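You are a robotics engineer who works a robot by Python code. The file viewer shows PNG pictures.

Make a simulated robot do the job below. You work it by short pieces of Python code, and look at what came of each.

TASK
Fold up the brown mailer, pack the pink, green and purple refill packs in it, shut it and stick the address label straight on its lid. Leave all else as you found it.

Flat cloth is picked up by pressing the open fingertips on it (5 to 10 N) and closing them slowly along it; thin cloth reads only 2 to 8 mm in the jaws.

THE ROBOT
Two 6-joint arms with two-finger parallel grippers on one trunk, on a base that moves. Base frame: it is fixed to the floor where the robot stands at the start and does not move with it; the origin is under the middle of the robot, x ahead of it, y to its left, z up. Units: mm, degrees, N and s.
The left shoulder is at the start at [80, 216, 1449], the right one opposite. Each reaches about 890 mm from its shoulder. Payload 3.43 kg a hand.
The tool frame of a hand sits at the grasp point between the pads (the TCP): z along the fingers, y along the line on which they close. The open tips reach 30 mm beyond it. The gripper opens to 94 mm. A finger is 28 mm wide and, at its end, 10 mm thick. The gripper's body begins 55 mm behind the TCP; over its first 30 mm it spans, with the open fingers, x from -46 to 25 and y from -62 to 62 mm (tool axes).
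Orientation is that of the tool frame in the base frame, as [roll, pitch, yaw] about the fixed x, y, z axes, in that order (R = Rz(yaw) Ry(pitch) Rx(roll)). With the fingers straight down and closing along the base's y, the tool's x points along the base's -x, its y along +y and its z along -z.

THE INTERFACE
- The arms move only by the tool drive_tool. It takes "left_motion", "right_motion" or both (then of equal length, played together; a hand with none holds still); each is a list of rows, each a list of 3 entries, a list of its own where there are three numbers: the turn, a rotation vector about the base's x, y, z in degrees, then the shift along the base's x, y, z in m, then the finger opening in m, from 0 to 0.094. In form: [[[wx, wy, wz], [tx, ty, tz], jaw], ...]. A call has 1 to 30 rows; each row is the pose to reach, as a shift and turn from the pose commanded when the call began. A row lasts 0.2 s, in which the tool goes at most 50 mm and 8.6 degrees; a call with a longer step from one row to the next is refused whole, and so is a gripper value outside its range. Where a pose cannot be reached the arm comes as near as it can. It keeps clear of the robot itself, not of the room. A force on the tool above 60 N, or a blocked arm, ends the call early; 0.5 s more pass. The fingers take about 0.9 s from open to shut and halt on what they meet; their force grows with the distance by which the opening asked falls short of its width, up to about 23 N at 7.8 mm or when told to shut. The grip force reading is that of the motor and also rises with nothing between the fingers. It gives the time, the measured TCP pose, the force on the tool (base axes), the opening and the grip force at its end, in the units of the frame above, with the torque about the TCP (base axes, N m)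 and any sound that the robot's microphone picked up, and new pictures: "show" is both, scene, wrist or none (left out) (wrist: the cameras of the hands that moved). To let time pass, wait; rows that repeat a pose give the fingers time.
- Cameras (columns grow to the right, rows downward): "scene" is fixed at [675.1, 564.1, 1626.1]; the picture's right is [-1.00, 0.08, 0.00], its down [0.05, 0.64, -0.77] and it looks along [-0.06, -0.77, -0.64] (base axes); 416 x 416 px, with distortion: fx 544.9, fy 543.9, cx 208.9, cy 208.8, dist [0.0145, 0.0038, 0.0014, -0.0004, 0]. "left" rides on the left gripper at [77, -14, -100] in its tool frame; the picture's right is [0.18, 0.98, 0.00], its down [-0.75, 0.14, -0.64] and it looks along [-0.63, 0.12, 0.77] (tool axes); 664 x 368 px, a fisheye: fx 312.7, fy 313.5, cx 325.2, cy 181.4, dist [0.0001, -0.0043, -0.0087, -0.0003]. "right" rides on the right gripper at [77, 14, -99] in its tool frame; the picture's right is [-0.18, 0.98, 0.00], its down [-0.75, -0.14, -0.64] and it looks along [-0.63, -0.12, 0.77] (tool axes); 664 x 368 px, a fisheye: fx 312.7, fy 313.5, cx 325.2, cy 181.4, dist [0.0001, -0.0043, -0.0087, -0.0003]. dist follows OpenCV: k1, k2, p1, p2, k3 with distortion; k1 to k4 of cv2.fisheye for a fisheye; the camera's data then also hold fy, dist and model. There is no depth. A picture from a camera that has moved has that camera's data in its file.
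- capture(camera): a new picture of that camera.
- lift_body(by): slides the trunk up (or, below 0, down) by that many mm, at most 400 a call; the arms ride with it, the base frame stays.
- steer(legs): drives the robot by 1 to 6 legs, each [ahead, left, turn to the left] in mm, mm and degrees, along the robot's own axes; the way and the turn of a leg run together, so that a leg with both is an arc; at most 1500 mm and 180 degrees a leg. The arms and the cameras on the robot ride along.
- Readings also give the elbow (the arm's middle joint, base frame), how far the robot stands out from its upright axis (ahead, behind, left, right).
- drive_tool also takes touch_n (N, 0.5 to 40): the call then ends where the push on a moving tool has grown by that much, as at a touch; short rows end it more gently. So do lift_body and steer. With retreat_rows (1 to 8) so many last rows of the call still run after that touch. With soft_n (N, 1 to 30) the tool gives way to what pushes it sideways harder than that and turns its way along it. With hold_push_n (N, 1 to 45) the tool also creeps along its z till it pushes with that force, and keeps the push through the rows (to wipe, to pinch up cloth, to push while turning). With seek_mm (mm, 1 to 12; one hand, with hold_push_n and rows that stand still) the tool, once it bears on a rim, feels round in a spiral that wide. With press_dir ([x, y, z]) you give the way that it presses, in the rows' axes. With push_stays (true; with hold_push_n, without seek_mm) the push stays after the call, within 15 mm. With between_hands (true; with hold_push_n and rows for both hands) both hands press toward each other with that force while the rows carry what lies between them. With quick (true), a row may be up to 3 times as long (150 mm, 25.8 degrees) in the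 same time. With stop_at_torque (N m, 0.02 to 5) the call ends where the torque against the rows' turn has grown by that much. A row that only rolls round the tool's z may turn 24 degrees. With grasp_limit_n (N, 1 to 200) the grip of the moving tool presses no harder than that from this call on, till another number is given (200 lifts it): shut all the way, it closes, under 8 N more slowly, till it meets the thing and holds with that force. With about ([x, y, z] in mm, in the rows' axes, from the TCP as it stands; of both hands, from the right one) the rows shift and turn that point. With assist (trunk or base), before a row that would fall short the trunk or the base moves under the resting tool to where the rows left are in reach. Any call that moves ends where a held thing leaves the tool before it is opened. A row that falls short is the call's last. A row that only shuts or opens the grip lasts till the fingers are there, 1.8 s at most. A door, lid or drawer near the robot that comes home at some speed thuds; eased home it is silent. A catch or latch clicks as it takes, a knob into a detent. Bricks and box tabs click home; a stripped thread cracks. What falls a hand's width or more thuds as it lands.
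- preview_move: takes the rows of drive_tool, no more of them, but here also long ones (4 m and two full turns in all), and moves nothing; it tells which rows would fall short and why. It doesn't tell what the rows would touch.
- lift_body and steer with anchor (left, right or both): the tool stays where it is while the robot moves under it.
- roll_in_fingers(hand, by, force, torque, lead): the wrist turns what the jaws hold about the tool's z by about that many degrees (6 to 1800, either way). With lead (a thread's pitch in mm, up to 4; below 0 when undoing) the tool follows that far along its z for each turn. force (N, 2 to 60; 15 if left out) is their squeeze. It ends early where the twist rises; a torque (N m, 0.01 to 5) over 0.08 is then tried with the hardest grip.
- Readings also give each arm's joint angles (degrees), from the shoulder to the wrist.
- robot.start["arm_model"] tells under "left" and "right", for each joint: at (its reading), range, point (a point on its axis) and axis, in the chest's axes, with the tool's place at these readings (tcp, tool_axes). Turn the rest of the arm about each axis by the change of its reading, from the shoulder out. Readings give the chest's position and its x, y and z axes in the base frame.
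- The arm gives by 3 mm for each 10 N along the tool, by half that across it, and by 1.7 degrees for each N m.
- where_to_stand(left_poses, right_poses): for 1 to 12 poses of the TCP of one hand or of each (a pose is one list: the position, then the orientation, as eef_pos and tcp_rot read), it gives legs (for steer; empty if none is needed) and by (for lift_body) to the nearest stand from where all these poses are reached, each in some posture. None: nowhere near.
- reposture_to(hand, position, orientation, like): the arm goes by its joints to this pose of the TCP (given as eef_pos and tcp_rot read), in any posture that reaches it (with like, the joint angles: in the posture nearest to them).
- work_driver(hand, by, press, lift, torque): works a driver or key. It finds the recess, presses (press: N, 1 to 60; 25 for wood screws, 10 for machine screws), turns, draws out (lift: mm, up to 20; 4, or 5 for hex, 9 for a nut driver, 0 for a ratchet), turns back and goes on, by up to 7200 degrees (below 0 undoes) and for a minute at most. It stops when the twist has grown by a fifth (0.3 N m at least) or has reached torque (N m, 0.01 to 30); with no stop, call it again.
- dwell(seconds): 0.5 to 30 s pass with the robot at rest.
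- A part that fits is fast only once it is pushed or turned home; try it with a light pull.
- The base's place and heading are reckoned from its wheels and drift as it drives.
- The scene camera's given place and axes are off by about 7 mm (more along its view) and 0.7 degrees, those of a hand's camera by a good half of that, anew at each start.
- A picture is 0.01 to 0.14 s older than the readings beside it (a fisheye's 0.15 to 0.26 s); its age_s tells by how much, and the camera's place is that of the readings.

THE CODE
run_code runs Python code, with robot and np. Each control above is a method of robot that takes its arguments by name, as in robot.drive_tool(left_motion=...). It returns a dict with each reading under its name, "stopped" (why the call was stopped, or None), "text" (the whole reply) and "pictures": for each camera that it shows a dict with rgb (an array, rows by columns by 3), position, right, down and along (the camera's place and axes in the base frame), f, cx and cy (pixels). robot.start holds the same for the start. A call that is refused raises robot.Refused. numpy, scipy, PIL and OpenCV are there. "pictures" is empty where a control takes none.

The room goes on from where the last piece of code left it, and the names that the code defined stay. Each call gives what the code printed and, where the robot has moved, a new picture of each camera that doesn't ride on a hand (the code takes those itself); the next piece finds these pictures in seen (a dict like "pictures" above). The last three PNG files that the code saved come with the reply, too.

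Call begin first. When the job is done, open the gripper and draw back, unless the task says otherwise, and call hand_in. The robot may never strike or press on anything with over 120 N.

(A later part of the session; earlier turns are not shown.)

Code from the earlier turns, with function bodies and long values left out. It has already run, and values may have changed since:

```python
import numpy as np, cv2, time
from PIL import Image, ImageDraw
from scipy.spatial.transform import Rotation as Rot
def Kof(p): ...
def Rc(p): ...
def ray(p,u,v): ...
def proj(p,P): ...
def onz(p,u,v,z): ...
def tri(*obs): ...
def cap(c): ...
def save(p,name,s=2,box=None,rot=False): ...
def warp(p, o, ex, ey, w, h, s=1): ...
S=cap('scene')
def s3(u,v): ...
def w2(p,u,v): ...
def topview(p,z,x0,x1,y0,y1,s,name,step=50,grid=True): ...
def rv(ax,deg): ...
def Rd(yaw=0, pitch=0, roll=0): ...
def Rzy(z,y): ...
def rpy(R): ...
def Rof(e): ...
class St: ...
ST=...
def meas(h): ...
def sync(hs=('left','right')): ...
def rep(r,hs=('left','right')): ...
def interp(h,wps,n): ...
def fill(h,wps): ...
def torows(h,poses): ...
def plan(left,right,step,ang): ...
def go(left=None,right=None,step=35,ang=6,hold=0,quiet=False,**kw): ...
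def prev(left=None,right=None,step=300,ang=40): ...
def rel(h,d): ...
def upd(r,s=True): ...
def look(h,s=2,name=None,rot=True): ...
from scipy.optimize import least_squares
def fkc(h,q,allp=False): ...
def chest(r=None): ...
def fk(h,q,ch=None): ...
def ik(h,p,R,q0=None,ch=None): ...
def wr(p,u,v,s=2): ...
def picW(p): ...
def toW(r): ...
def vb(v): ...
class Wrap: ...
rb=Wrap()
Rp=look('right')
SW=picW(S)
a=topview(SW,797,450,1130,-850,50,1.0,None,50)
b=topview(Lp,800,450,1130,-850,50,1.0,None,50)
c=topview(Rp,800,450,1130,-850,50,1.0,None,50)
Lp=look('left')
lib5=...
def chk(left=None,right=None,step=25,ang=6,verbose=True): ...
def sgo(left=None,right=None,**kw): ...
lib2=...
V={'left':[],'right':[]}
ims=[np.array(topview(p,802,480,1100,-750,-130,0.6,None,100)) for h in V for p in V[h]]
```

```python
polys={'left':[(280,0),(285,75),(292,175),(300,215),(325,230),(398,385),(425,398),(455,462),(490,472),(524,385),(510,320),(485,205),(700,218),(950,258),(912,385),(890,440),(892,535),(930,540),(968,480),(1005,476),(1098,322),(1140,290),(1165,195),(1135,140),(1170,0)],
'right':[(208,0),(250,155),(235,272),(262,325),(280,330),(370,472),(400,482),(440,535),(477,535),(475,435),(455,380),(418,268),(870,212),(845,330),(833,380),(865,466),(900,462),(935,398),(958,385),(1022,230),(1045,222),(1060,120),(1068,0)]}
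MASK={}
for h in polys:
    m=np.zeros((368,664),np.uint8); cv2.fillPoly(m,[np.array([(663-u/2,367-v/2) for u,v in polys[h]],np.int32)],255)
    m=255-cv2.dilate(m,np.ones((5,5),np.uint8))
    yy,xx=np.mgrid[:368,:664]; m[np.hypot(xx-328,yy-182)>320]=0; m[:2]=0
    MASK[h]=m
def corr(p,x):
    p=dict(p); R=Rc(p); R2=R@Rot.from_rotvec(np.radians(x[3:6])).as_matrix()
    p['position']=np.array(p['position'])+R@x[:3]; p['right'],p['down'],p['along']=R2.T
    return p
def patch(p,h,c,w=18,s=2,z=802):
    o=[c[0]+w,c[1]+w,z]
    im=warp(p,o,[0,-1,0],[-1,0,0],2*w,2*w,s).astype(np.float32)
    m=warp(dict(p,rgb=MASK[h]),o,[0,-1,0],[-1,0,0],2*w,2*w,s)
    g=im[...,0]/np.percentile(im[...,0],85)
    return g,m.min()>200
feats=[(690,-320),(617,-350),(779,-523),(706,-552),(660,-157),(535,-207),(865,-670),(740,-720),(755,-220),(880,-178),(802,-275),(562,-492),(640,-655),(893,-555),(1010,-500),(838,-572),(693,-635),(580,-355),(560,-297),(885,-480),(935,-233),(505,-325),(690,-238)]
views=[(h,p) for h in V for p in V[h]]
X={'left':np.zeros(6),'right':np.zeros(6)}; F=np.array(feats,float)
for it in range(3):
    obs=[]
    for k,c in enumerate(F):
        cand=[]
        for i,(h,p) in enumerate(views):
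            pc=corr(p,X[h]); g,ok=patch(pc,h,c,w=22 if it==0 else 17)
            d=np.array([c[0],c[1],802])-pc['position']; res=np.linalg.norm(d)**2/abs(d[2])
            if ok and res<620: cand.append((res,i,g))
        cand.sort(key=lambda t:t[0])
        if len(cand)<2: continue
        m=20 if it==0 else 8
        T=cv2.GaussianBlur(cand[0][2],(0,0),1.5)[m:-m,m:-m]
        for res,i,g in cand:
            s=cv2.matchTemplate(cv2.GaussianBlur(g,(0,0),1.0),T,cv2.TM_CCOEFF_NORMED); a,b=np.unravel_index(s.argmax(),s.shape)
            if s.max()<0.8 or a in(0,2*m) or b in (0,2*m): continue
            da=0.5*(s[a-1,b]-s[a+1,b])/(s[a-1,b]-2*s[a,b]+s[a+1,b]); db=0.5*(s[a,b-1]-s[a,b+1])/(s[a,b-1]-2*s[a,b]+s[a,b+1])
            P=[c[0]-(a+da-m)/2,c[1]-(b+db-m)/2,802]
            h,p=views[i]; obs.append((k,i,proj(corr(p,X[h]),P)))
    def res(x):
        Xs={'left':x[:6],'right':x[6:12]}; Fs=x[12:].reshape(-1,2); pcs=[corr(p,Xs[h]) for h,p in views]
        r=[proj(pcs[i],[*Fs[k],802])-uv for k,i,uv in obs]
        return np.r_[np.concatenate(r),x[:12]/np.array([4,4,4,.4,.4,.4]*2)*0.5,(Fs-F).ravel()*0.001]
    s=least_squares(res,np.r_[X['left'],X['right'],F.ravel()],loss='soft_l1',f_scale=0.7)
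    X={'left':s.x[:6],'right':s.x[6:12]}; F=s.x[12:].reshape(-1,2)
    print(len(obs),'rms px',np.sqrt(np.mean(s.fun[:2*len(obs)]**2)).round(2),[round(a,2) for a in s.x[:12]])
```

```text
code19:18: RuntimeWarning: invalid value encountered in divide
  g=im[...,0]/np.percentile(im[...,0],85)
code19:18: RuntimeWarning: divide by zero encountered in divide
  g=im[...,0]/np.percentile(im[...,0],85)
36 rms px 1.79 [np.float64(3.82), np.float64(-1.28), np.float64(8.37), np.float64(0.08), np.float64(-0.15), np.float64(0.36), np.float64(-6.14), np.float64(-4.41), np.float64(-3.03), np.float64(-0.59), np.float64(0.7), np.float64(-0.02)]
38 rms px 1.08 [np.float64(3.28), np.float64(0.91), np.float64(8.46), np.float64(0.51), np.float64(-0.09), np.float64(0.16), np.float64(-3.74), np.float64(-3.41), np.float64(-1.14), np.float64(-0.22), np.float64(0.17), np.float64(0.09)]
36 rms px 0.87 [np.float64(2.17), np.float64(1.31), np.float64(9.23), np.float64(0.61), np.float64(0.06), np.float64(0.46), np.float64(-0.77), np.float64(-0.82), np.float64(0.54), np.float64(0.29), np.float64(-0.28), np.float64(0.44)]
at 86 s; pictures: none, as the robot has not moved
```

```python
import warnings; warnings.filterwarnings('ignore')
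views=[(h,p) for h in V for p in V[h]]+[('right',Rp)]
X={'left':np.zeros(6),'right':np.zeros(6)}; F=np.array(feats,float)
for it in range(4):
    obs=[]; W=20 if it==0 else 14; m=18 if it==0 else 7
    for k,c in enumerate(F):
        cand=[]
        for i,(h,p) in enumerate(views):
            pc=corr(p,X[h]); g,ok=patch(pc,h,c,w=W)
            d=np.array([c[0],c[1],802])-pc['position']; rs=np.linalg.norm(d)**2/abs(d[2])
            if ok and rs<1100: cand.append((rs,i,g))
        cand.sort(key=lambda t:t[0])
        if len(cand)<2: continue
        T=cv2.GaussianBlur(cand[0][2],(0,0),2)[m:-m,m:-m]
        for rs,i,g in cand:
            s=cv2.matchTemplate(cv2.GaussianBlur(g,(0,0),1.0),T,cv2.TM_CCOEFF_NORMED); a,b=np.unravel_index(s.argmax(),s.shape)
            if s.max()<0.8 or a in(0,2*m) or b in (0,2*m): continue
            Hs=np.array([[s[a-1,b]-2*s[a,b]+s[a+1,b],(s[a+1,b+1]+s[a-1,b-1]-s[a+1,b-1]-s[a-1,b+1])/4],[0,s[a,b-1]-2*s[a,b]+s[a,b+1]]]); Hs[1,0]=Hs[0,1]
            ev=np.linalg.eigvalsh(-Hs)
            if ev[0]<0.08*ev[1]: continue
            da,db=-np.linalg.solve(Hs,[(s[a+1,b]-s[a-1,b])/2,(s[a,b+1]-s[a,b-1])/2])
            P=[c[0]-(a+da-m)/2,c[1]-(b+db-m)/2,802]
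            h,p=views[i]; obs.append((k,i,proj(corr(p,X[h]),P)))
    s=least_squares(res,np.r_[X['left'],X['right'],F.ravel()],loss='soft_l1',f_scale=0.5)
    X={'left':s.x[:6],'right':s.x[6:12]}; F=s.x[12:].reshape(-1,2)
    print(len(obs),'rms px',np.sqrt(np.mean(s.fun[:2*len(obs)]**2)).round(2),np.median(np.abs(s.fun[:2*len(obs)])).round(2),[round(float(a),2) for a in s.x[:12]])
print(np.bincount([o[1] for o in obs]),np.bincount([o[0] for o in obs]))
def mosaic(vs,o,ex,ey,w,h,s):
    acc=0;ws=0
    Xg,Yg=np.meshgrid((np.arange(int(w*s))+.5)/s,(np.arange(int(h*s))+.5)/s)
    P=np.asarray(o,float)+Xg[...,None]*np.asarray(ex,float)+Yg[...,None]*np.asarray(ey,float)
    for hh,pc in vs:
        im=warp(pc,o,ex,ey,w,h,s).astype(float); m=warp(dict(pc,rgb=MASK[hh]),o,ex,ey,w,h,s)>200
        d=P-pc['position']; wt=m*(np.abs(d[...,2])/(d**2).sum(-1)*300)**5
        acc=acc+im*wt[...,None]; ws=ws+wt
    return (acc/np.maximum(ws,1e-12)[...,None]).astype(np.uint8)
vs=[(h,corr(p,X[h])) for h,p in views]
a=np.radians(21); bx=np.array([np.cos(a),np.sin(a),0]); by=np.array([-np.sin(a),np.cos(a),0]); C0=np.array([698,-436,802.])
Image.fromarray(mosaic(vs,C0+bx*400+by*300,-by,-bx,600,570,2.2)).save('top.png')
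```

```text
40 rms px 1.35 0.28 [-1.71, -0.33, 5.23, 0.41, 0.96, -0.03, 0.79, 0.78, 2.28, 0.49, -0.52, 0.69]
40 rms px 0.68 0.26 [-2.7, 0.9, 4.17, 0.59, 1.02, -0.04, 0.01, 1.57, 2.31, 0.67, -0.4, 0.65]
41 rms px 0.71 0.29 [-2.56, 1.58, 4.28, 0.66, 1.01, -0.15, -0.12, 1.54, 2.25, 0.66, -0.37, 0.64]
40 rms px 0.63 0.21 [-3.69, 1.45, 4.41, 0.62, 1.21, -0.36, -0.13, 1.56, 2.03, 0.65, -0.37, 0.61]
[3 5 6 2 3 2 1 3 4 1 2 4 4] [0 0 3 0 1 2 3 1 4 2 0 3 1 3 2 4 2 1 3 0 1 2 2]
at 86 s; pictures: top.png
```

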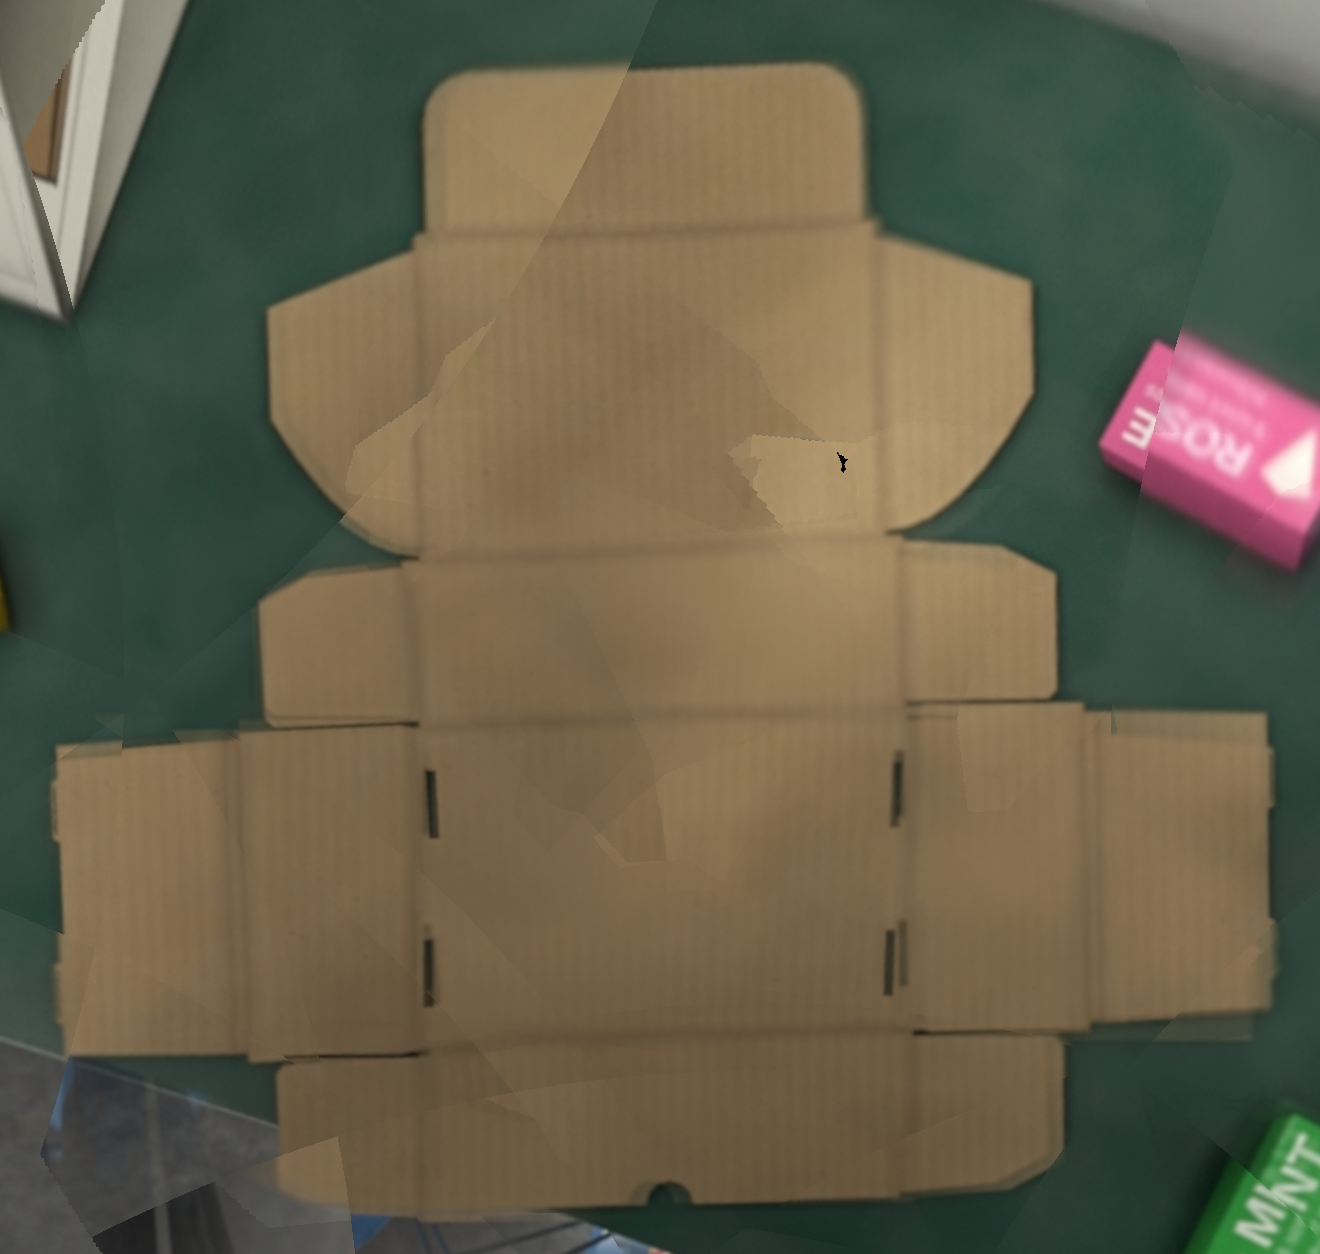

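```python
from scipy.ndimage import map_coordinates
# blank frame: a ahead, b left, origin floor centre
names=['front','tuck','earb','sideb','dustb','tuckb','inA','slotb','slota']
th0=dict(front=149,tuck=369,earb=180,sideb=275,dustb=174,tuckb=100,inA=69,slotb=106,slota=38)
def segs(t):
    S_=[]
    for s in (1,-1):
        S_+= [((-t['front'],s*20),(-t['front'],s*105),(-1,0),0),((t['tuck'],s*5),(t['tuck'],s*75),(1,0),0),
          ((-125,s*t['earb']),(-85,s*t['earb']),(0,s),0),((85,s*t['earb']),(125,s*t['earb']),(0,s),0),
          ((-18,s*t['sideb']),(18,s*t['sideb']),(0,s),0),((225,s*t['dustb']),(262,s*t['dustb']),(0,s),0),
          ((305,s*t['tuckb']),(345,s*t['tuckb']),(0,s),0),((t['inA'],s*205),(t['inA'],s*268),(1,0),0),((-t['inA'],s*205),(-t['inA'],s*268),(-1,0),0),
          ((t['slota']-10,s*t['slotb']),(t['slota']+10,s*t['slotb']),(0,s),1),((-t['slota']-10,s*t['slotb']),(-t['slota']+10,s*t['slotb']),(0,s),1)]
    P=[];N=[];K=[]
    for a,b,n,k in S_:
        for f in np.linspace(0,1,5): P.append(np.array(a)*(1-f)+np.array(b)*f); N.append(n); K.append(k)
    return np.array(P,float),np.array(N,float),np.array(K)
def place(P,pose,z=802):
    c,s=np.cos(np.radians(pose[2])),np.sin(np.radians(pose[2]))
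    return np.c_[pose[0]+c*P[:,0]-s*P[:,1],pose[1]+s*P[:,0]+c*P[:,1],np.full(len(P),z)]
x=np.r_[np.zeros(12),698,-436,22.5,[th0[n] for n in names]]
for it,rng in enumerate([12,8,5,4,3]):
    t=dict(zip(names,x[15:])); P,N,K=segs(t); ob=[]
    ss=np.arange(-rng-2,rng+2.01,0.25)
    for i,(h,p) in enumerate(views):
        pc=corr(p,x[:6] if h=='left' else x[6:12]); Rch=p['rgb'][...,0].astype(float); ids=[];uvs=[]
        for j in range(len(P)):
            Q=place(P[j]+ss[:,None]*N[j],x[12:15]); uv=proj(pc,Q)
            if map_coordinates(MASK[h],[uv[:,1],uv[:,0]],order=0).min()<200: continue
            if np.linalg.norm(uv[0]-uv[-1])/(ss[-1]-ss[0])<0.35: continue
            g=map_coordinates(Rch,[uv[:,1],uv[:,0]],order=1); g=cv2.GaussianBlur(g[None],(0,0),3,borderType=cv2.BORDER_REPLICATE)[0]
            if K[j]==0:
                d=-np.gradient(g); k=d.argmax()
                if g[0]-g[-1]<40: continue
            else:
                k=g.argmin()
                if min(g[0],g[-1])-g[k]<15: continue
            if 4<k<len(ss)-5: ids.append(j); uvs.append(uv[k])
        ob.append((np.array(ids,int),np.array([Rc(pc).T@ray(pc,*u)[1] for u in uvs]).reshape(-1,3)))
    def rr(x,split=False):
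        t=dict(zip(names,x[15:])); P,N,K=segs(t); Q=place(P,x[12:15]); Nn=place(N,[0,0,x[14]],0); out=[]
        for (h,p),(ids,ds) in zip(views,ob):
            pc=corr(p,x[:6] if h=='left' else x[6:12]); D=ds@Rc(pc).T; o=pc['position']
            H=o+D*((802-o[2])/D[:,2])[:,None]; out.append(((H-Q[ids])*Nn[ids]).sum(1))
        if split: return out
        return np.r_[np.concatenate(out),x[:12]/np.array([4,4,4,.4,.4,.4]*2)*1.0]
    s=least_squares(rr,x,loss='soft_l1',f_scale=0.7); x=s.x
    print(len(s.fun),np.sqrt(np.mean(s.fun**2)).round(2),[round(float(a),2) for a in x])
print([ (len(o),round(float(np.sqrt(np.mean(o**2))),1)) for o in rr(x,True)])
X={'left':x[:6].copy(),'right':x[6:12].copy()}; BP=x[12:15].copy()
vs=[(h,corr(p,X[h])) for h,p in views]
a=np.radians(BP[2]); bx=np.array([np.cos(a),np.sin(a),0]); by=np.array([-np.sin(a),np.cos(a),0]); C0=np.array([BP[0],BP[1],802.])
Image.fromarray(mosaic(vs,C0+bx*400+by*300,-by,-bx,600,570,2)).save('top.png')
```

```text
452 3.29 [0.55, -3.6, 4.29, -0.09, 0.67, -0.17, -5.18, 1.29, 1.67, 0.51, 0.62, 0.0, 699.37, -436.89, 22.79, 150.43, 367.69, 181.14, 275.36, 172.86, 99.49, 70.42, 108.45, 41.72]
478 2.31 [0.22, -4.57, 4.15, -0.2, 0.72, -0.09, -5.55, 0.04, 1.08, 0.28, 0.7, -0.03, 699.87, -436.78, 22.85, 151.21, 367.63, 181.57, 275.26, 173.07, 99.59, 70.4, 108.74, 1045.33]
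347 1.73 [-0.68, -4.97, 3.02, -0.22, 0.89, -0.15, -4.6, -1.79, 0.03, -0.02, 0.57, 0.07, 699.8, -436.61, 22.89, 151.81, 369.23, 181.98, 275.5, 174.22, 100.17, 69.95, 108.74, 1045.33]
347 1.56 [-0.68, -4.83, 2.51, -0.14, 0.94, -0.19, -4.4, -2.33, -0.22, -0.13, 0.55, 0.08, 699.88, -436.4, 22.89, 152.06, 369.61, 182.15, 275.74, 174.51, 100.32, 69.74, 108.74, 1045.33]
341 1.34 [-0.56, -4.75, 2.43, -0.11, 0.93, -0.16, -4.29, -2.29, -0.13, -0.12, 0.51, 0.16, 699.83, -436.28, 22.86, 151.97, 369.56, 182.25, 275.84, 174.64, 100.63, 69.68, 108.74, 1045.33]
[(31, 1.0), (38, 0.8), (40, 0.7), (20, 0.9), (27, 1.8), (15, 1.7), (19, 2.0), (22, 1.2), (36, 0.7), (7, 3.1), (17, 2.7), (27, 1.0), (30, 1.2)]
at 86 s; pictures: top.png
```

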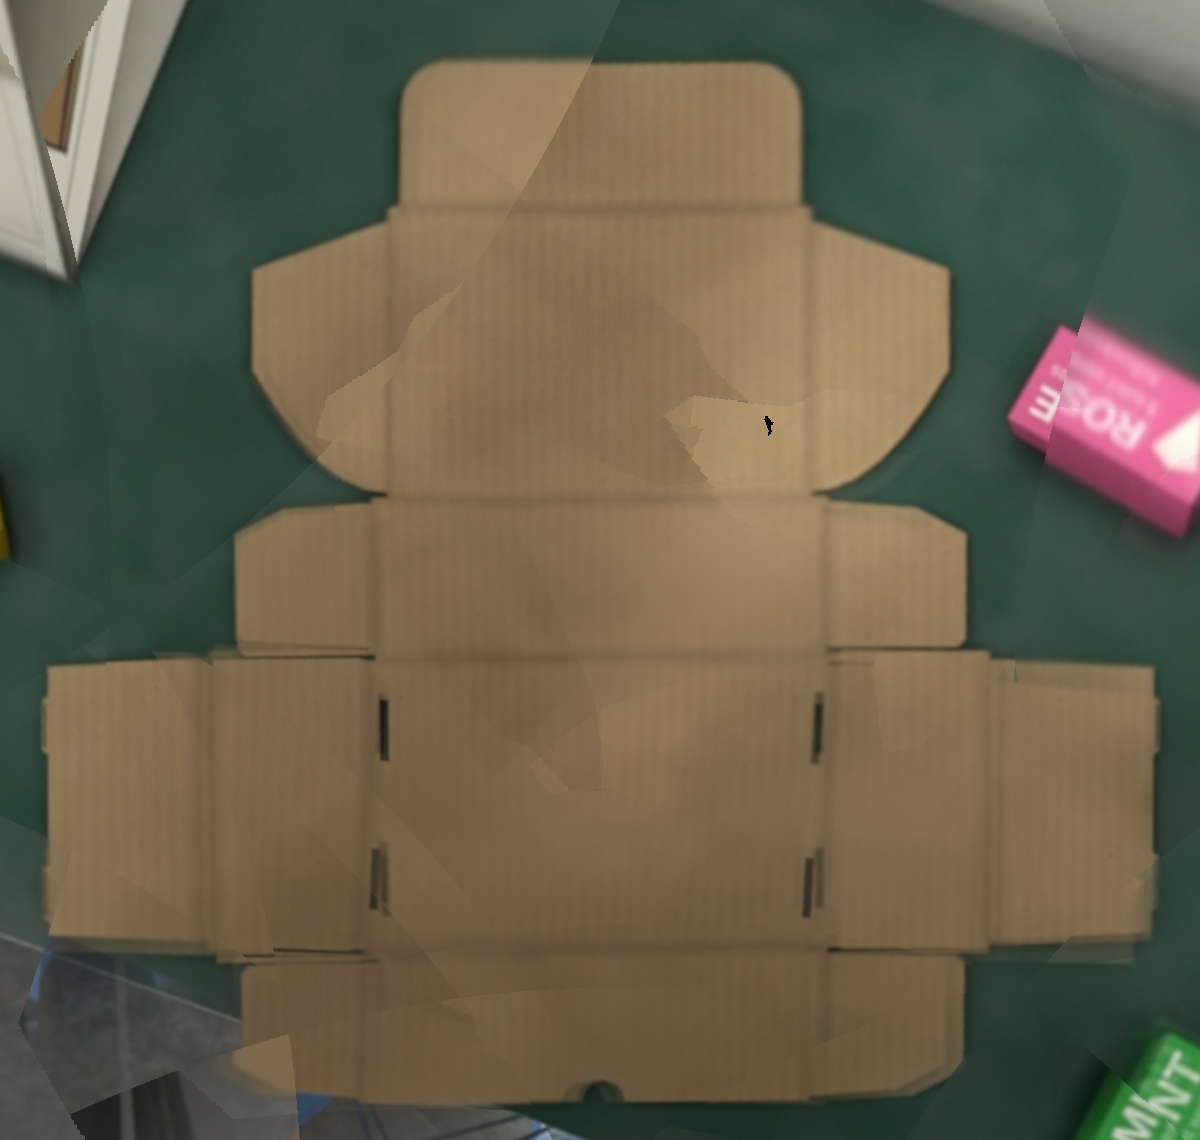

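```python
def corr(p,x):
    p=dict(p); R=Rc(p); R2=R@Rot.from_rotvec(np.radians(x[3:6])).as_matrix()
    p['position']=np.array(p['position'])+R@x[:3]; p['right'],p['down'],p['along']=R2.T
    if len(x)>6:
        p['f']=p['f']*(1+x[6]/100); p['fy']=p['fy']*(1+x[7]/100); p['cx']=p['cx']+x[8]; p['cy']=p['cy']+x[9]; p['dist']=np.array(p['dist'])+[x[10]/100,x[11]/100,0,0]
    return p
def rays(p,uv):
    d=p['dist']; x=(uv[:,0]-p['cx'])/p['f']; y=(uv[:,1]-p['cy'])/p['fy']; td=np.hypot(x,y); t=td.copy()
    for i in range(8):
        t-=(t*(1+d[0]*t**2+d[1]*t**4+d[2]*t**6+d[3]*t**8)-td)/(1+3*d[0]*t**2+5*d[1]*t**4+7*d[2]*t**6+9*d[3]*t**8)
    return np.c_[np.sin(t)*x/td,np.sin(t)*y/td,np.cos(t)]@Rc(p).T
names=['front','tuck','earb','sideb','dustb','tuckb','inA','slotb']
x=np.r_[np.zeros(24),BP,[152,369.5,182,275.8,174.6,100.6,69.7,108.7]]
x[:6]=X['left'][:6]; x[12:18]=X['right'][:6]
sg=np.array([4,4,4,.4,.4,.4,1,1,2,2,1,1]*2)
for it,rng in enumerate([10,8,6,4,4]):
    t=dict(zip(names,x[27:]),slota=38); P,N,K=segs(t); ob=[]
    ss=np.arange(-rng-2,rng+2.01,0.25)
    for i,(h,p) in enumerate(views):
        pc=corr(p,x[:12] if h=='left' else x[12:24]); Rch=p['rgb'][...,0].astype(float); ids=[];uvs=[]
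        for j in range(len(P)):
            Q=place(P[j]+ss[:,None]*N[j],x[24:27]); uv=proj(pc,Q)
            if map_coordinates(MASK[h],[uv[:,1],uv[:,0]],order=0).min()<200: continue
            if np.linalg.norm(uv[0]-uv[-1])/(ss[-1]-ss[0])<0.35: continue
            g=map_coordinates(Rch,[uv[:,1],uv[:,0]],order=1); g=cv2.GaussianBlur(g[None],(0,0),3,borderType=cv2.BORDER_REPLICATE)[0]
            if K[j]==0:
                d=-np.gradient(g); k=d.argmax()
                if g[0]-g[-1]<40: continue
            else:
                k=g.argmin()
                if min(g[0],g[-1])-g[k]<15: continue
            if 4<k<len(ss)-5: ids.append(j); uvs.append(uv[k])
        ob.append((np.array(ids,int),np.array(uvs).reshape(-1,2)))
    def rr(x,split=False):
        t=dict(zip(names,x[27:]),slota=38); P,N,K=segs(t); Q=place(P,x[24:27]); Nn=place(N,[0,0,x[26]],0); out=[]
        for (h,p),(ids,uv) in zip(views,ob):
            pc=corr(p,x[:12] if h=='left' else x[12:24]); D=rays(pc,uv); o=pc['position']
            H=o+D*((802-o[2])/D[:,2])[:,None]; out.append(((H-Q[ids])*Nn[ids]).sum(1))
        if split: return out
        return np.r_[np.concatenate(out),x[:24]/sg]
    s=least_squares(rr,x,loss='soft_l1',f_scale=0.7); x=s.x
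    print(len(s.fun),np.sqrt(np.mean(s.fun**2)).round(2))
print([round(float(a),2) for a in x])
print([ (len(o),round(float(np.sqrt(np.mean(o**2))),1)) for o in rr(x,True)])
X2={'left':x[:12].copy(),'right':x[12:24].copy()}; BP2=x[24:27].copy()
ims=[]
t=dict(zip(names,x[27:]),slota=38); P,N,K=segs(t); Q=place(P,BP2)
for i in (5,9,10,4):
    h,p=views[i]; pc=corr(p,X2[h]); im=cv2.resize(p['rgb'],None,fx=1.4,fy=1.4)
    for u,v in proj(pc,Q):
        if abs(u)<2000 and abs(v)<2000: cv2.circle(im,(int((u+.5)*1.4),int((v+.5)*1.4)),1,(255,0,0),-1)
    ims.append(im[::-1,::-1])
Image.fromarray(np.vstack([np.hstack(ims[:2]),np.hstack(ims[2:])])).save('top.png')
```

```text
493 2.17
492 1.88
493 1.67
498 1.55
498 1.54
[-1.84, -4.73, 2.55, -1.56, -0.39, -0.54, 0.77, 1.49, -9.01, 7.04, -2.73, 0.93, -6.21, -8.09, -7.16, -1.22, 1.22, -0.11, 1.74, 3.17, 2.49, 0.14, -1.55, 0.75, 700.33, -437.12, 23.08, 152.92, 371.96, 182.35, 276.85, 173.57, 99.97, 70.33, 109.16]
[(46, 0.7), (42, 1.2), (45, 0.6), (30, 1.7), (48, 1.6), (33, 2.6), (19, 2.6), (32, 1.1), (41, 0.3), (27, 2.6), (43, 1.7), (32, 1.1), (36, 1.1)]
at 86 s; pictures: top.png
```

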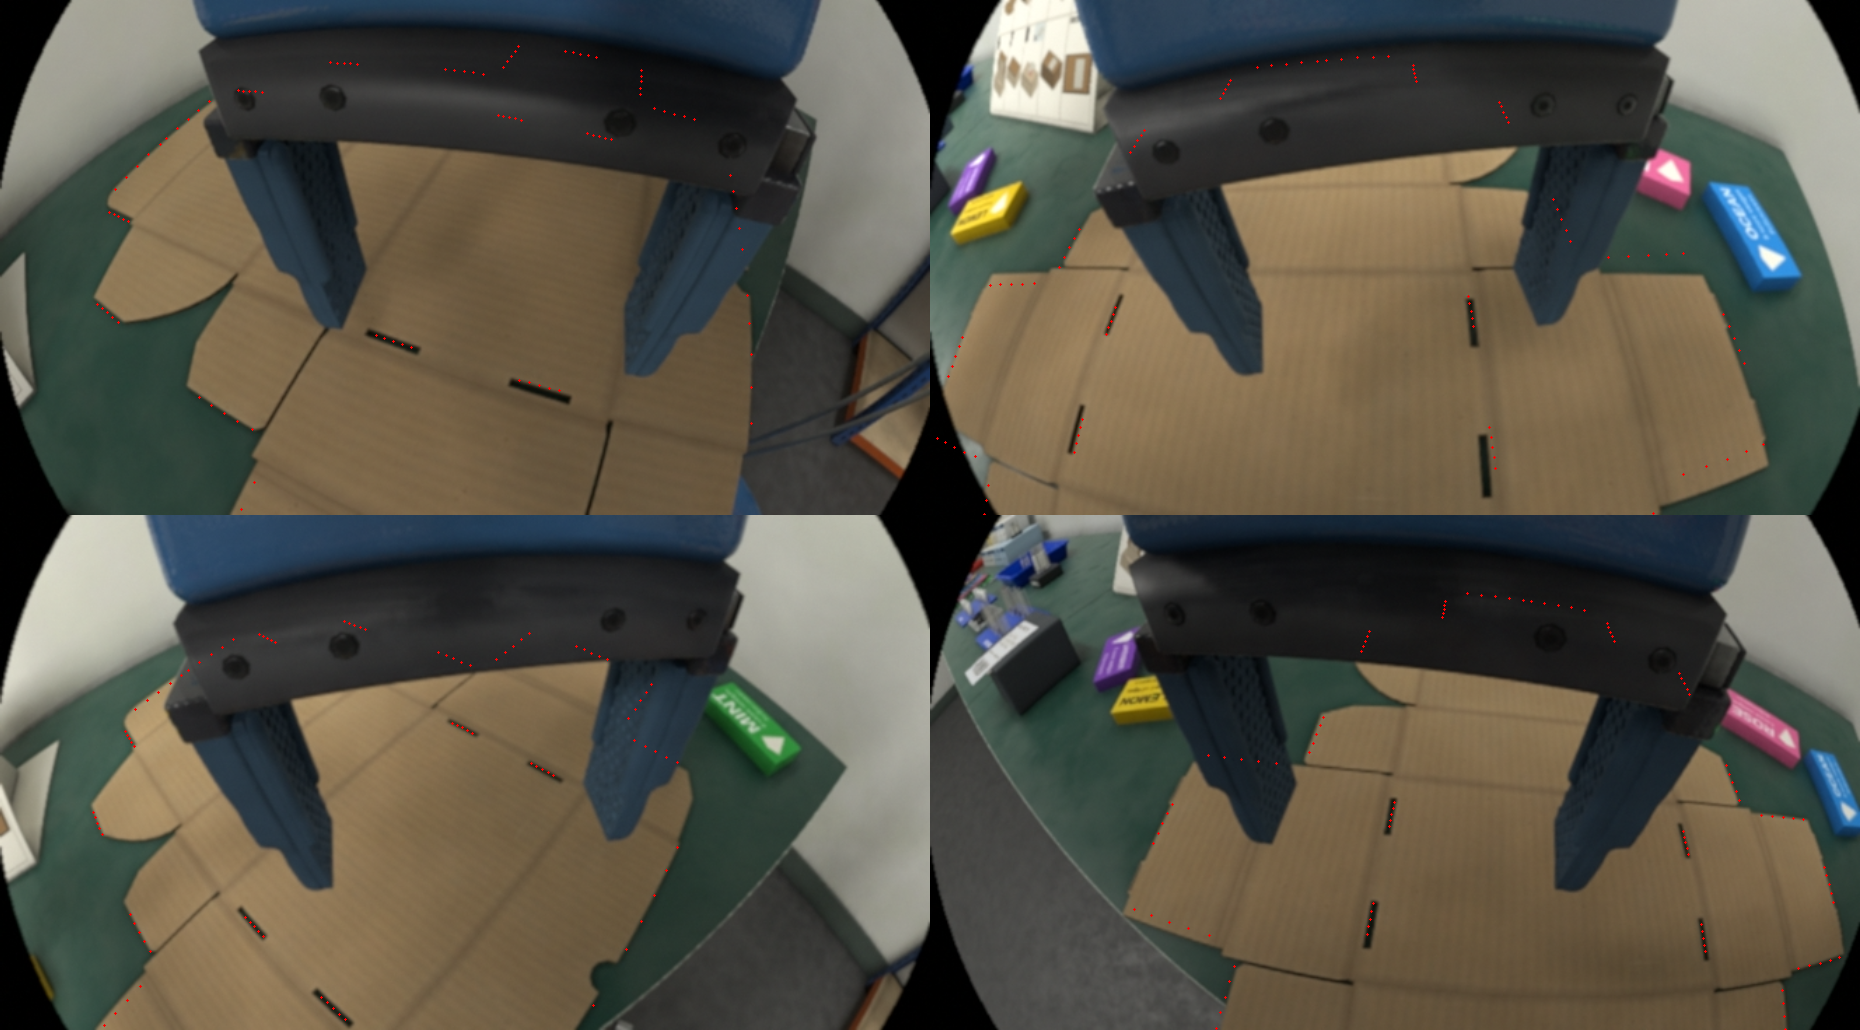

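```python
def rawcap(c,wait=True):
    if wait: ST.r=rb.dwell(seconds=0.6)
    return rb.capture(camera=c)['pictures'][c]
views=[]
for p,y in [([620,-260,950],-20),([720,-220,930],-80),([820,-300,960],-120),([720,-330,900],-30),([620,-380,950],20),([640,-330,900],-60),([850,-330,900],10)]:
    w=(p,Rd(y,0))
    if chk(left=w):
        go(left=w,ang=8,quiet=True); views.append(('left',rawcap('left')))
sgo(left=([680,-120,960],Rd()),quiet=True,ang=8)
for p,y in [([620,-560,950],20),([720,-620,930],80),([820,-560,960],120),([720,-500,900],30),([620,-440,950],-20),([640,-520,900],60),([850,-480,900],30)]:
    w=(p,Rd(y,0))
    if chk(right=w):
        go(right=w,ang=8,quiet=True); views.append(('right',rawcap('right')))
sgo(right=([680,-700,960],Rd()),quiet=True,ang=8)
x=np.r_[np.zeros(24),BP,[152,369.5,182,275.8,174.6,100.6,69.7,108.7]]
sg=np.array([4,4,4,.4,.4,.4,.01,.01,.01,.01,.01,.01]*2)
for it,rng in enumerate([10,8,6,4,4]):
    t=dict(zip(names,x[27:]),slota=38); P,N,K=segs(t); ob=[]
    ss=np.arange(-rng-2,rng+2.01,0.25)
    for i,(h,p) in enumerate(views):
        pc=corr(p,x[:12] if h=='left' else x[12:24]); Rch=p['rgb'][...,0].astype(float); ids=[];uvs=[]
        for j in range(len(P)):
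            Q=place(P[j]+ss[:,None]*N[j],x[24:27]); uv=proj(pc,Q)
            if map_coordinates(MASK[h],[uv[:,1],uv[:,0]],order=0).min()<200: continue
            if np.linalg.norm(uv[0]-uv[-1])/(ss[-1]-ss[0])<0.35: continue
            g=map_coordinates(Rch,[uv[:,1],uv[:,0]],order=1); g=cv2.GaussianBlur(g[None],(0,0),3,borderType=cv2.BORDER_REPLICATE)[0]
            if K[j]==0:
                d=-np.gradient(g); k=d.argmax()
                if g[0]-g[-1]<40: continue
            else:
                k=g.argmin()
                if min(g[0],g[-1])-g[k]<15: continue
            if 4<k<len(ss)-5: ids.append(j); uvs.append(uv[k])
        ob.append((np.array(ids,int),np.array(uvs).reshape(-1,2)))
    s=least_squares(rr,x,loss='soft_l1',f_scale=0.7); x=s.x
    print(len(s.fun),np.sqrt(np.mean(s.fun**2)).round(2))
print([round(float(a),2) for a in x])
print([ (len(o),round(float(np.sqrt(np.mean(o**2))),1)) for o in rr(x,True)])
X={'left':x[:6].copy(),'right':x[12:18].copy()}; BP=x[24:27].copy()
vs=[(h,corr(p,X[h])) for h,p in views]
a=np.radians(BP[2]); bx=np.array([np.cos(a),np.sin(a),0]); by=np.array([-np.sin(a),np.cos(a),0]); C0=np.array([BP[0],BP[1],802.])
Image.fromarray(mosaic(vs,C0+bx*400+by*300,-by,-bx,600,570,2)).save('top.png')
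```

```text
500 1.13
551 0.84
561 0.85
568 0.85
568 0.85
[4.29, -3.74, 3.73, -0.2, 0.06, 0.29, 0.0, -0.0, -0.0, 0.0, 0.0, -0.0, -1.71, -2.77, -0.95, -0.2, -0.14, 0.26, 0.0, -0.0, 0.0, 0.0, -0.0, -0.0, 699.41, -436.77, 22.21, 151.58, 370.0, 182.42, 277.02, 173.07, 99.81, 70.32, 109.29]
[(44, 1.3), (42, 0.8), (45, 1.3), (30, 0.4), (52, 0.9), (36, 0.3), (18, 1.0), (61, 0.6), (31, 0.8), (41, 0.4), (45, 0.6), (44, 0.6), (32, 0.8), (23, 1.5)]
at 127 s; pictures: scene, top.png
```

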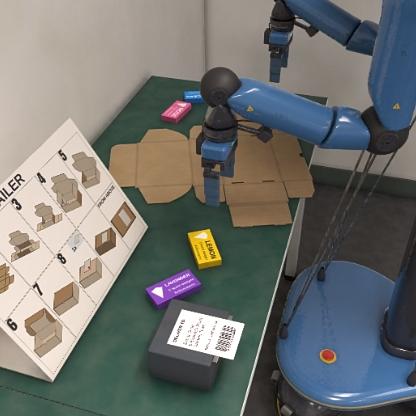

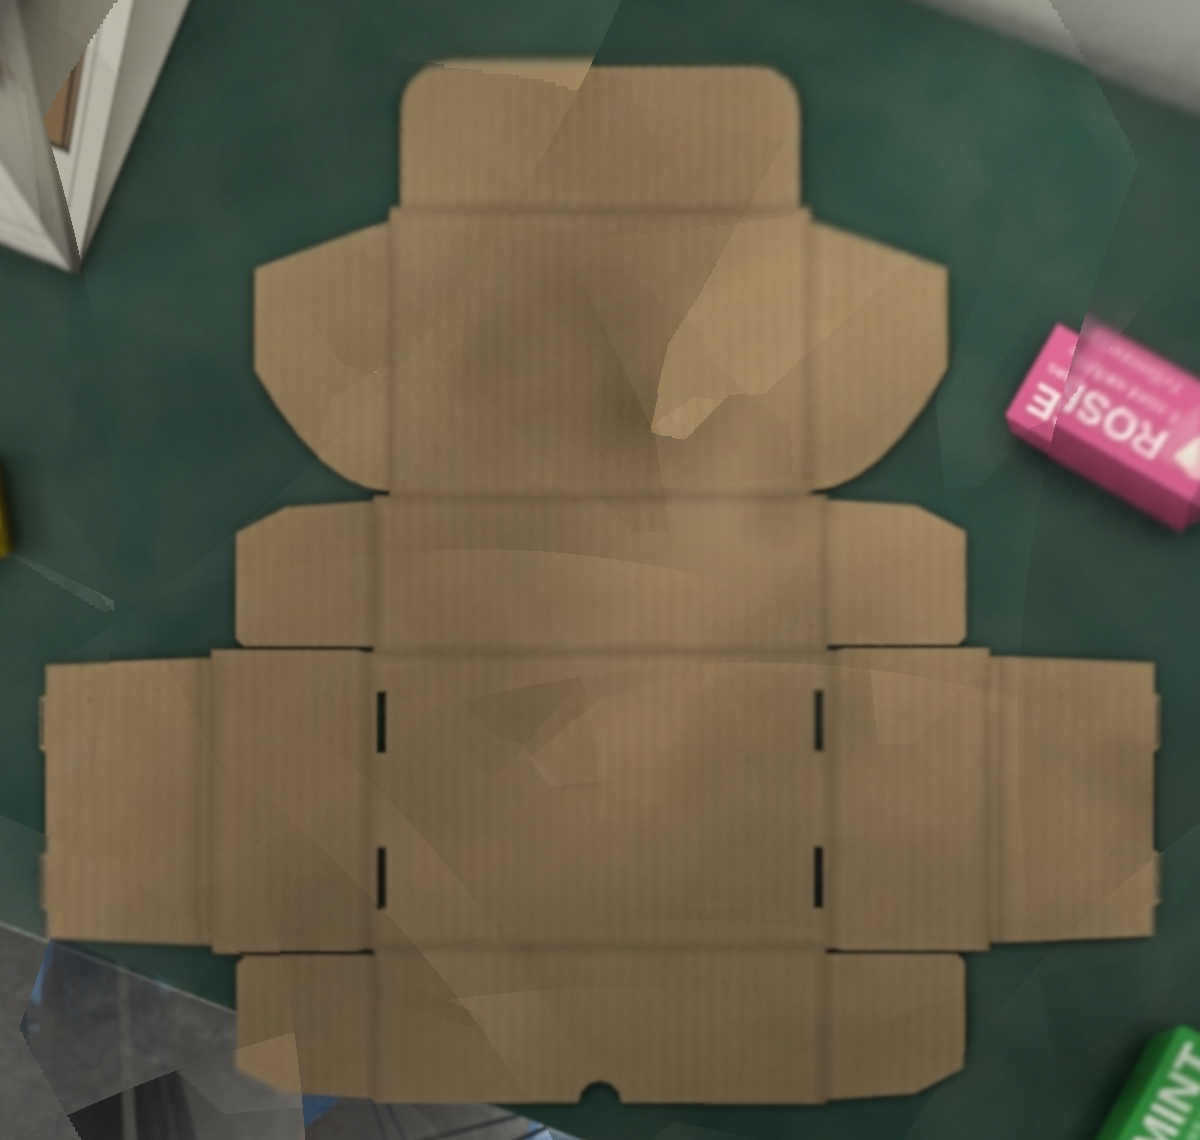

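```python
def cap(c,wait=True):
    p=rawcap(c,wait)
    return corr(p,X[c]) if c in X else p
# scene camera fit from the first picture
sp=[((-39,109.3),(805,543)),((39,109.3),(713,548)),((-39,-109.3),(768,407)),((39,-109.3),(685,412)),((-68,277),(877,668)),((68,277),(700,681)),((-68,-277),(773,321)),((68,-277),(640,326)),((265,173),(443,609)),((265,-173),(443,390)),((-134,182.5),(938,591)),((295.5,-105),(412,428)),((295.5,105),(405,563))]
Ps=place(np.array([a for a,b in sp],float),BP); UV=np.array([s3(*b)[1:] for a,b in sp])
f=lambda x: np.r_[(proj(corr(SW,x),Ps)-UV).ravel(),x/np.array([15,15,15,1,1,1])*0.5]
s=least_squares(f,np.zeros(6),loss='soft_l1'); X['scene']=s.x; print(s.x,s.fun[:-6])
sgo(left=([700,-330,900],Rd(0),40),right=([700,-560,925],Rd(85,50),94),ang=8,quiet=True)
p1=cap('right'); pl1=meas('left')
sgo(left=([700,-330,900],Rd(-90),40),ang=8,quiet=True)
p2=cap('right'); pl2=meas('left')
ims=[]
for p,(c,R) in ((p1,pl1),(p2,pl2)):
    im=Image.fromarray(warp(p,c+[-130,0,200],[1,0,0],[0,0,-1],260,250,3)[:,::-1].copy()); d=ImageDraw.Draw(im)
    for a in range(-120,121,20):
        for b in range(-40,201,20): u,v=(130-a)*3,(200-b)*3; d.ellipse([u-1,v-1,u+1,v+1],fill=(255,0,0) if a and b else (255,255,0))
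    ims.append(np.array(im))
Image.fromarray(np.hstack(ims)).save('top.png'); print(p1['position'])
```

```text
[15.7  1.5 17.4  0.6 -1.3 -0.2] [ 0.   0.  -0.1  0.  -0.2  0.2  0.1 -0.1  0.5  0.6  0.3 -0.2 -0.4 -0.1 -0.1  0.3 -0.5  0.5  0.7 -0.4 -0.6 -0.5 -0.1 -0.   0.2 -0.3]
[ 675.7 -685.7  926.6]
at 134 s; pictures: scene, top.png
```

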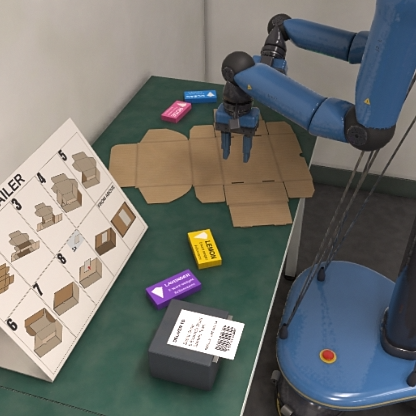

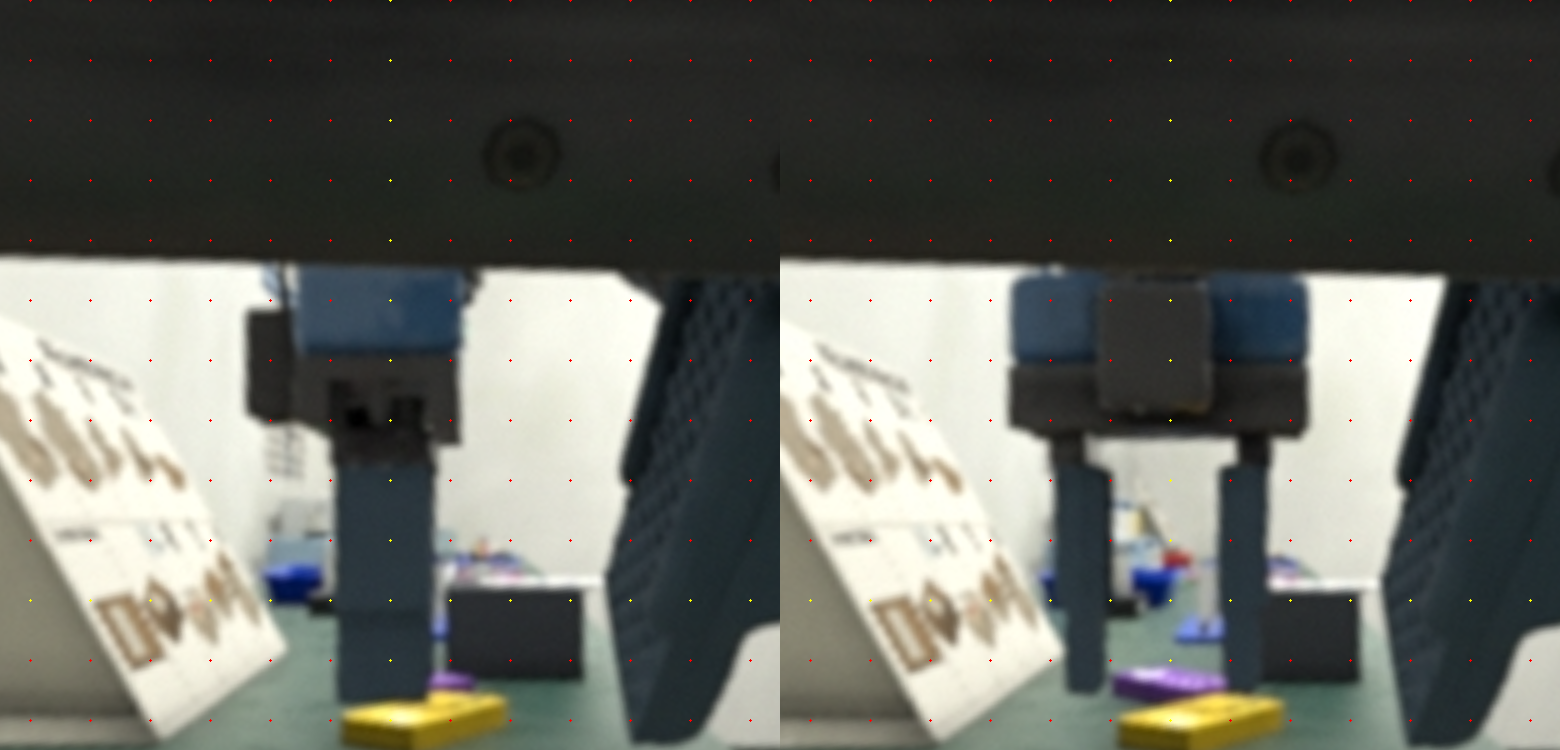

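```python
sgo(left=([700,-200,930],Rd(0),94),right=([700,-640,930],Rd(0,0),94),ang=8,quiet=True)
sgo(left=([560,-130,940],Rd(20),94),right=([560,-720,940],Rd(-10,0),94),ang=8,quiet=True)
vs2=vs+[('left',cap('left')),('right',cap('right'))]
half=[(-151.5,0),(-151.5,112.5),(-147,158),(-134,182.5),(-77,182.5),(-77,115),(-75.5,194),(-68,277),(68,277),(75.5,194),(77,115),(77,182.5),(134,182.5),(147,158),(152,112.5),(154,105),(170,140),(215,173),(265,173),(289,105),(295.5,100),(352,100),(367,85),(367,0)]
OUT=np.array(half+[(a,-b) for a,b in half[::-1]],float)
im=Image.fromarray(mosaic(vs2,[1130,80,800],[0,-1,0],[-1,0,0],930,730,1.4)); d=ImageDraw.Draw(im)
def px(P): return [((80-p[1])*1.4,(1130-p[0])*1.4) for p in P]
for xx in range(400,1131,50):
    d.text((2,(1130-xx)*1.4-5),str(xx),fill=(255,255,0))
    for yy in range(-850,81,50): u,v=px([(xx,yy)])[0]; d.ellipse([u-1,v-1,u+1,v+1],fill=(255,0,0))
for yy in range(-850,81,50): d.text(((80-yy)*1.4-10,2),str(yy),fill=(255,255,0))
path=[BP,np.array([650,-425,20]),np.array([625,-418,10]),np.array([615,-415,0])]
for q in path: d.line(px(place(OUT,q)),fill=(0,255,255))
im.save('top.png')
```

```text
OFF right 26.1 1.8
 L p [ 571.4 -133.   938.8] F [ 0.   0.2 -0.5] T [-0.01, -0.01, 0.0] w 93.9 g 0.0 q [  20  -26    0  130    0 -104   -1]
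 R p [ 582.7 -707.5  937.4] F [ 0.4 -0.4 -0.2] T [0.01, -0.01, -0.02] w 93.9 g 0.1 q [  23  -23    0  128    0 -105  -14]
 | left hand out of reach, approached as far as the arm can: row 5 (row 5: the arm would meet the robot's body; short by 9.0 mm and 1.0 degrees)
 | right hand out of reach, approached as far as the arm can: row 5 (row 5: the arm would meet the robot's body; short by 26.0 mm and 2.0 degrees)
Traceback (most recent call last):
  File "code25", line 3, in <module>
    sgo(left=([560,-130,940],Rd(20),94),right=([560,-720,940],Rd(-10,0),94),ang=8,quiet=True)
    ~~~^^^^^^^^^^^^^^^^^^^^^^^^^^^^^^^^^^^^^^^^^^^^^^^^^^^^^^^^^^^^^^^^^^^^^^^^^^^^^^^^^^^^^^
RuntimeError: move fell short
at 139 s; pictures: scene
```

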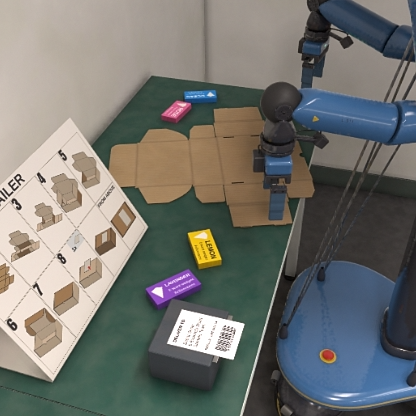

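```python
vs2=vs+[('left',cap('left')),('right',cap('right'))]
half=[(-151.5,0),(-151.5,112.5),(-147,158),(-134,182.5),(-77,182.5),(-77,115),(-75.5,194),(-68,277),(68,277),(75.5,194),(77,115),(77,182.5),(134,182.5),(147,158),(152,112.5),(154,105),(170,140),(215,173),(265,173),(289,105),(295.5,100),(352,100),(367,85),(367,0)]
OUT=np.array(half+[(a,-b) for a,b in half[::-1]],float)
im=Image.fromarray(mosaic(vs2,[1130,80,800],[0,-1,0],[-1,0,0],930,730,1.4)); d=ImageDraw.Draw(im)
def px(P): return [((80-p[1])*1.4,(1130-p[0])*1.4) for p in P]
for xx in range(400,1131,50):
    d.text((2,(1130-xx)*1.4-5),str(xx),fill=(255,255,0))
    for yy in range(-850,81,50): u,v=px([(xx,yy)])[0]; d.ellipse([u-1,v-1,u+1,v+1],fill=(255,0,0))
for yy in range(-850,81,50): d.text(((80-yy)*1.4-10,2),str(yy),fill=(255,255,0))
path=[BP,np.array([650,-425,20]),np.array([625,-418,10]),np.array([615,-415,0])]
for q in path: d.line(px(place(OUT,q)),fill=(0,255,255))
im.save('top.png')
sgo(left=([680,-200,930],Rd(0),94),right=([680,-640,930],Rd(0,0),94),ang=8,quiet=True)
for p,R in [([500,-330,830],Rd(0,0)),([470,-330,810],Rd(0,30)),([470,-330,810],Rd(-90,0,30)),([500,-330,810],Rd(-60,0,30)),([520,-200,830],Rd(0,0)),([560,-330,830],Rd(22,30))]:
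    print(p,np.round(rpy(R)),ik('left',p,R)); P=plan((p,R),None,60,12)
    print('   ',rb.preview_move(left_motion=torows('left',P['left']))['text'][:300])
```

```text
[500, -330, 830] [180.   0. 180.] (array([-50.2, -28.4,   0. , 111.5,   0. , -83.2,  50.1]), 3.267299556841777e-13)
    every row is in reach
[470, -330, 810] [180.  30. 180.] (array([-99.9, -31.6,   0. , 104.2, -30. , -79.7, 107.1]), 1.4575804472110405e-11)
    left hand would fall short: row 4, 5 (row 4: the arm would meet the robot's body; short by 27.0 mm and 3.0 degrees; no clear posture reaches the last pose from here; it does with the base -100.0 mm ahead and 0.0 to the left; with assist the robot looks for a place from which the rows are in reach)
[470, -330, 810] [150.   0.  90.] (array([-99.9, -31.6,   0. , 104.2, -30. , -79.7,  17.2]), 5.016350066949045e-13)
    left hand would fall short: row 7, 8 (row 7: the arm would meet the robot's body; short by 35.0 mm and 12.0 degrees; no clear posture reaches the last pose from here; it does with the base -100.0 mm ahead and 0.0 to the left; it does with the tool turned by [11.0, 28.0, 0.0] degrees about the base a
[500, -330, 810] [150.   0. 120.] (array([-83.5, -24.3,   0. , 100.2, -27.3, -89. ,  27.1]), 2.332769308771856e-12)
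    left hand would fall short: row 5, 6 (row 5: the arm would meet the robot's body; short by 7.0 mm and 2.0 degrees; no clear posture reaches the last pose from here; it does with the base -100.0 mm ahead and 0.0 to the left; it does with the tool turned by [-4.0, 30.0, 0.0] degrees about the base axe
[520, -200, 830] [180.   0. 180.] (array([ -0.7, -34.8,   0. , 114.6,  -0. , -79.9,   0.6]), 1.3273509876249968e-11)
    every row is in reach
[560, -330, 830] [-180.   30. -158.] (array([-66.3, -25. ,   0. , 104.5, -30.5, -80. ,  93.8]), 1.2273597455110345e-13)
    left hand would fall short: row 4 (row 4: the arm would meet the robot's body; short by 5.0 mm and 1.0 degrees; no clear posture reaches the last pose from here; it does with the base -71.0 mm ahead and 71.0 to the left; it does with the tool turned by [-13.0, 0.0, -8.0] degrees about the base axes;
at 142 s; pictures: scene, top.png
```

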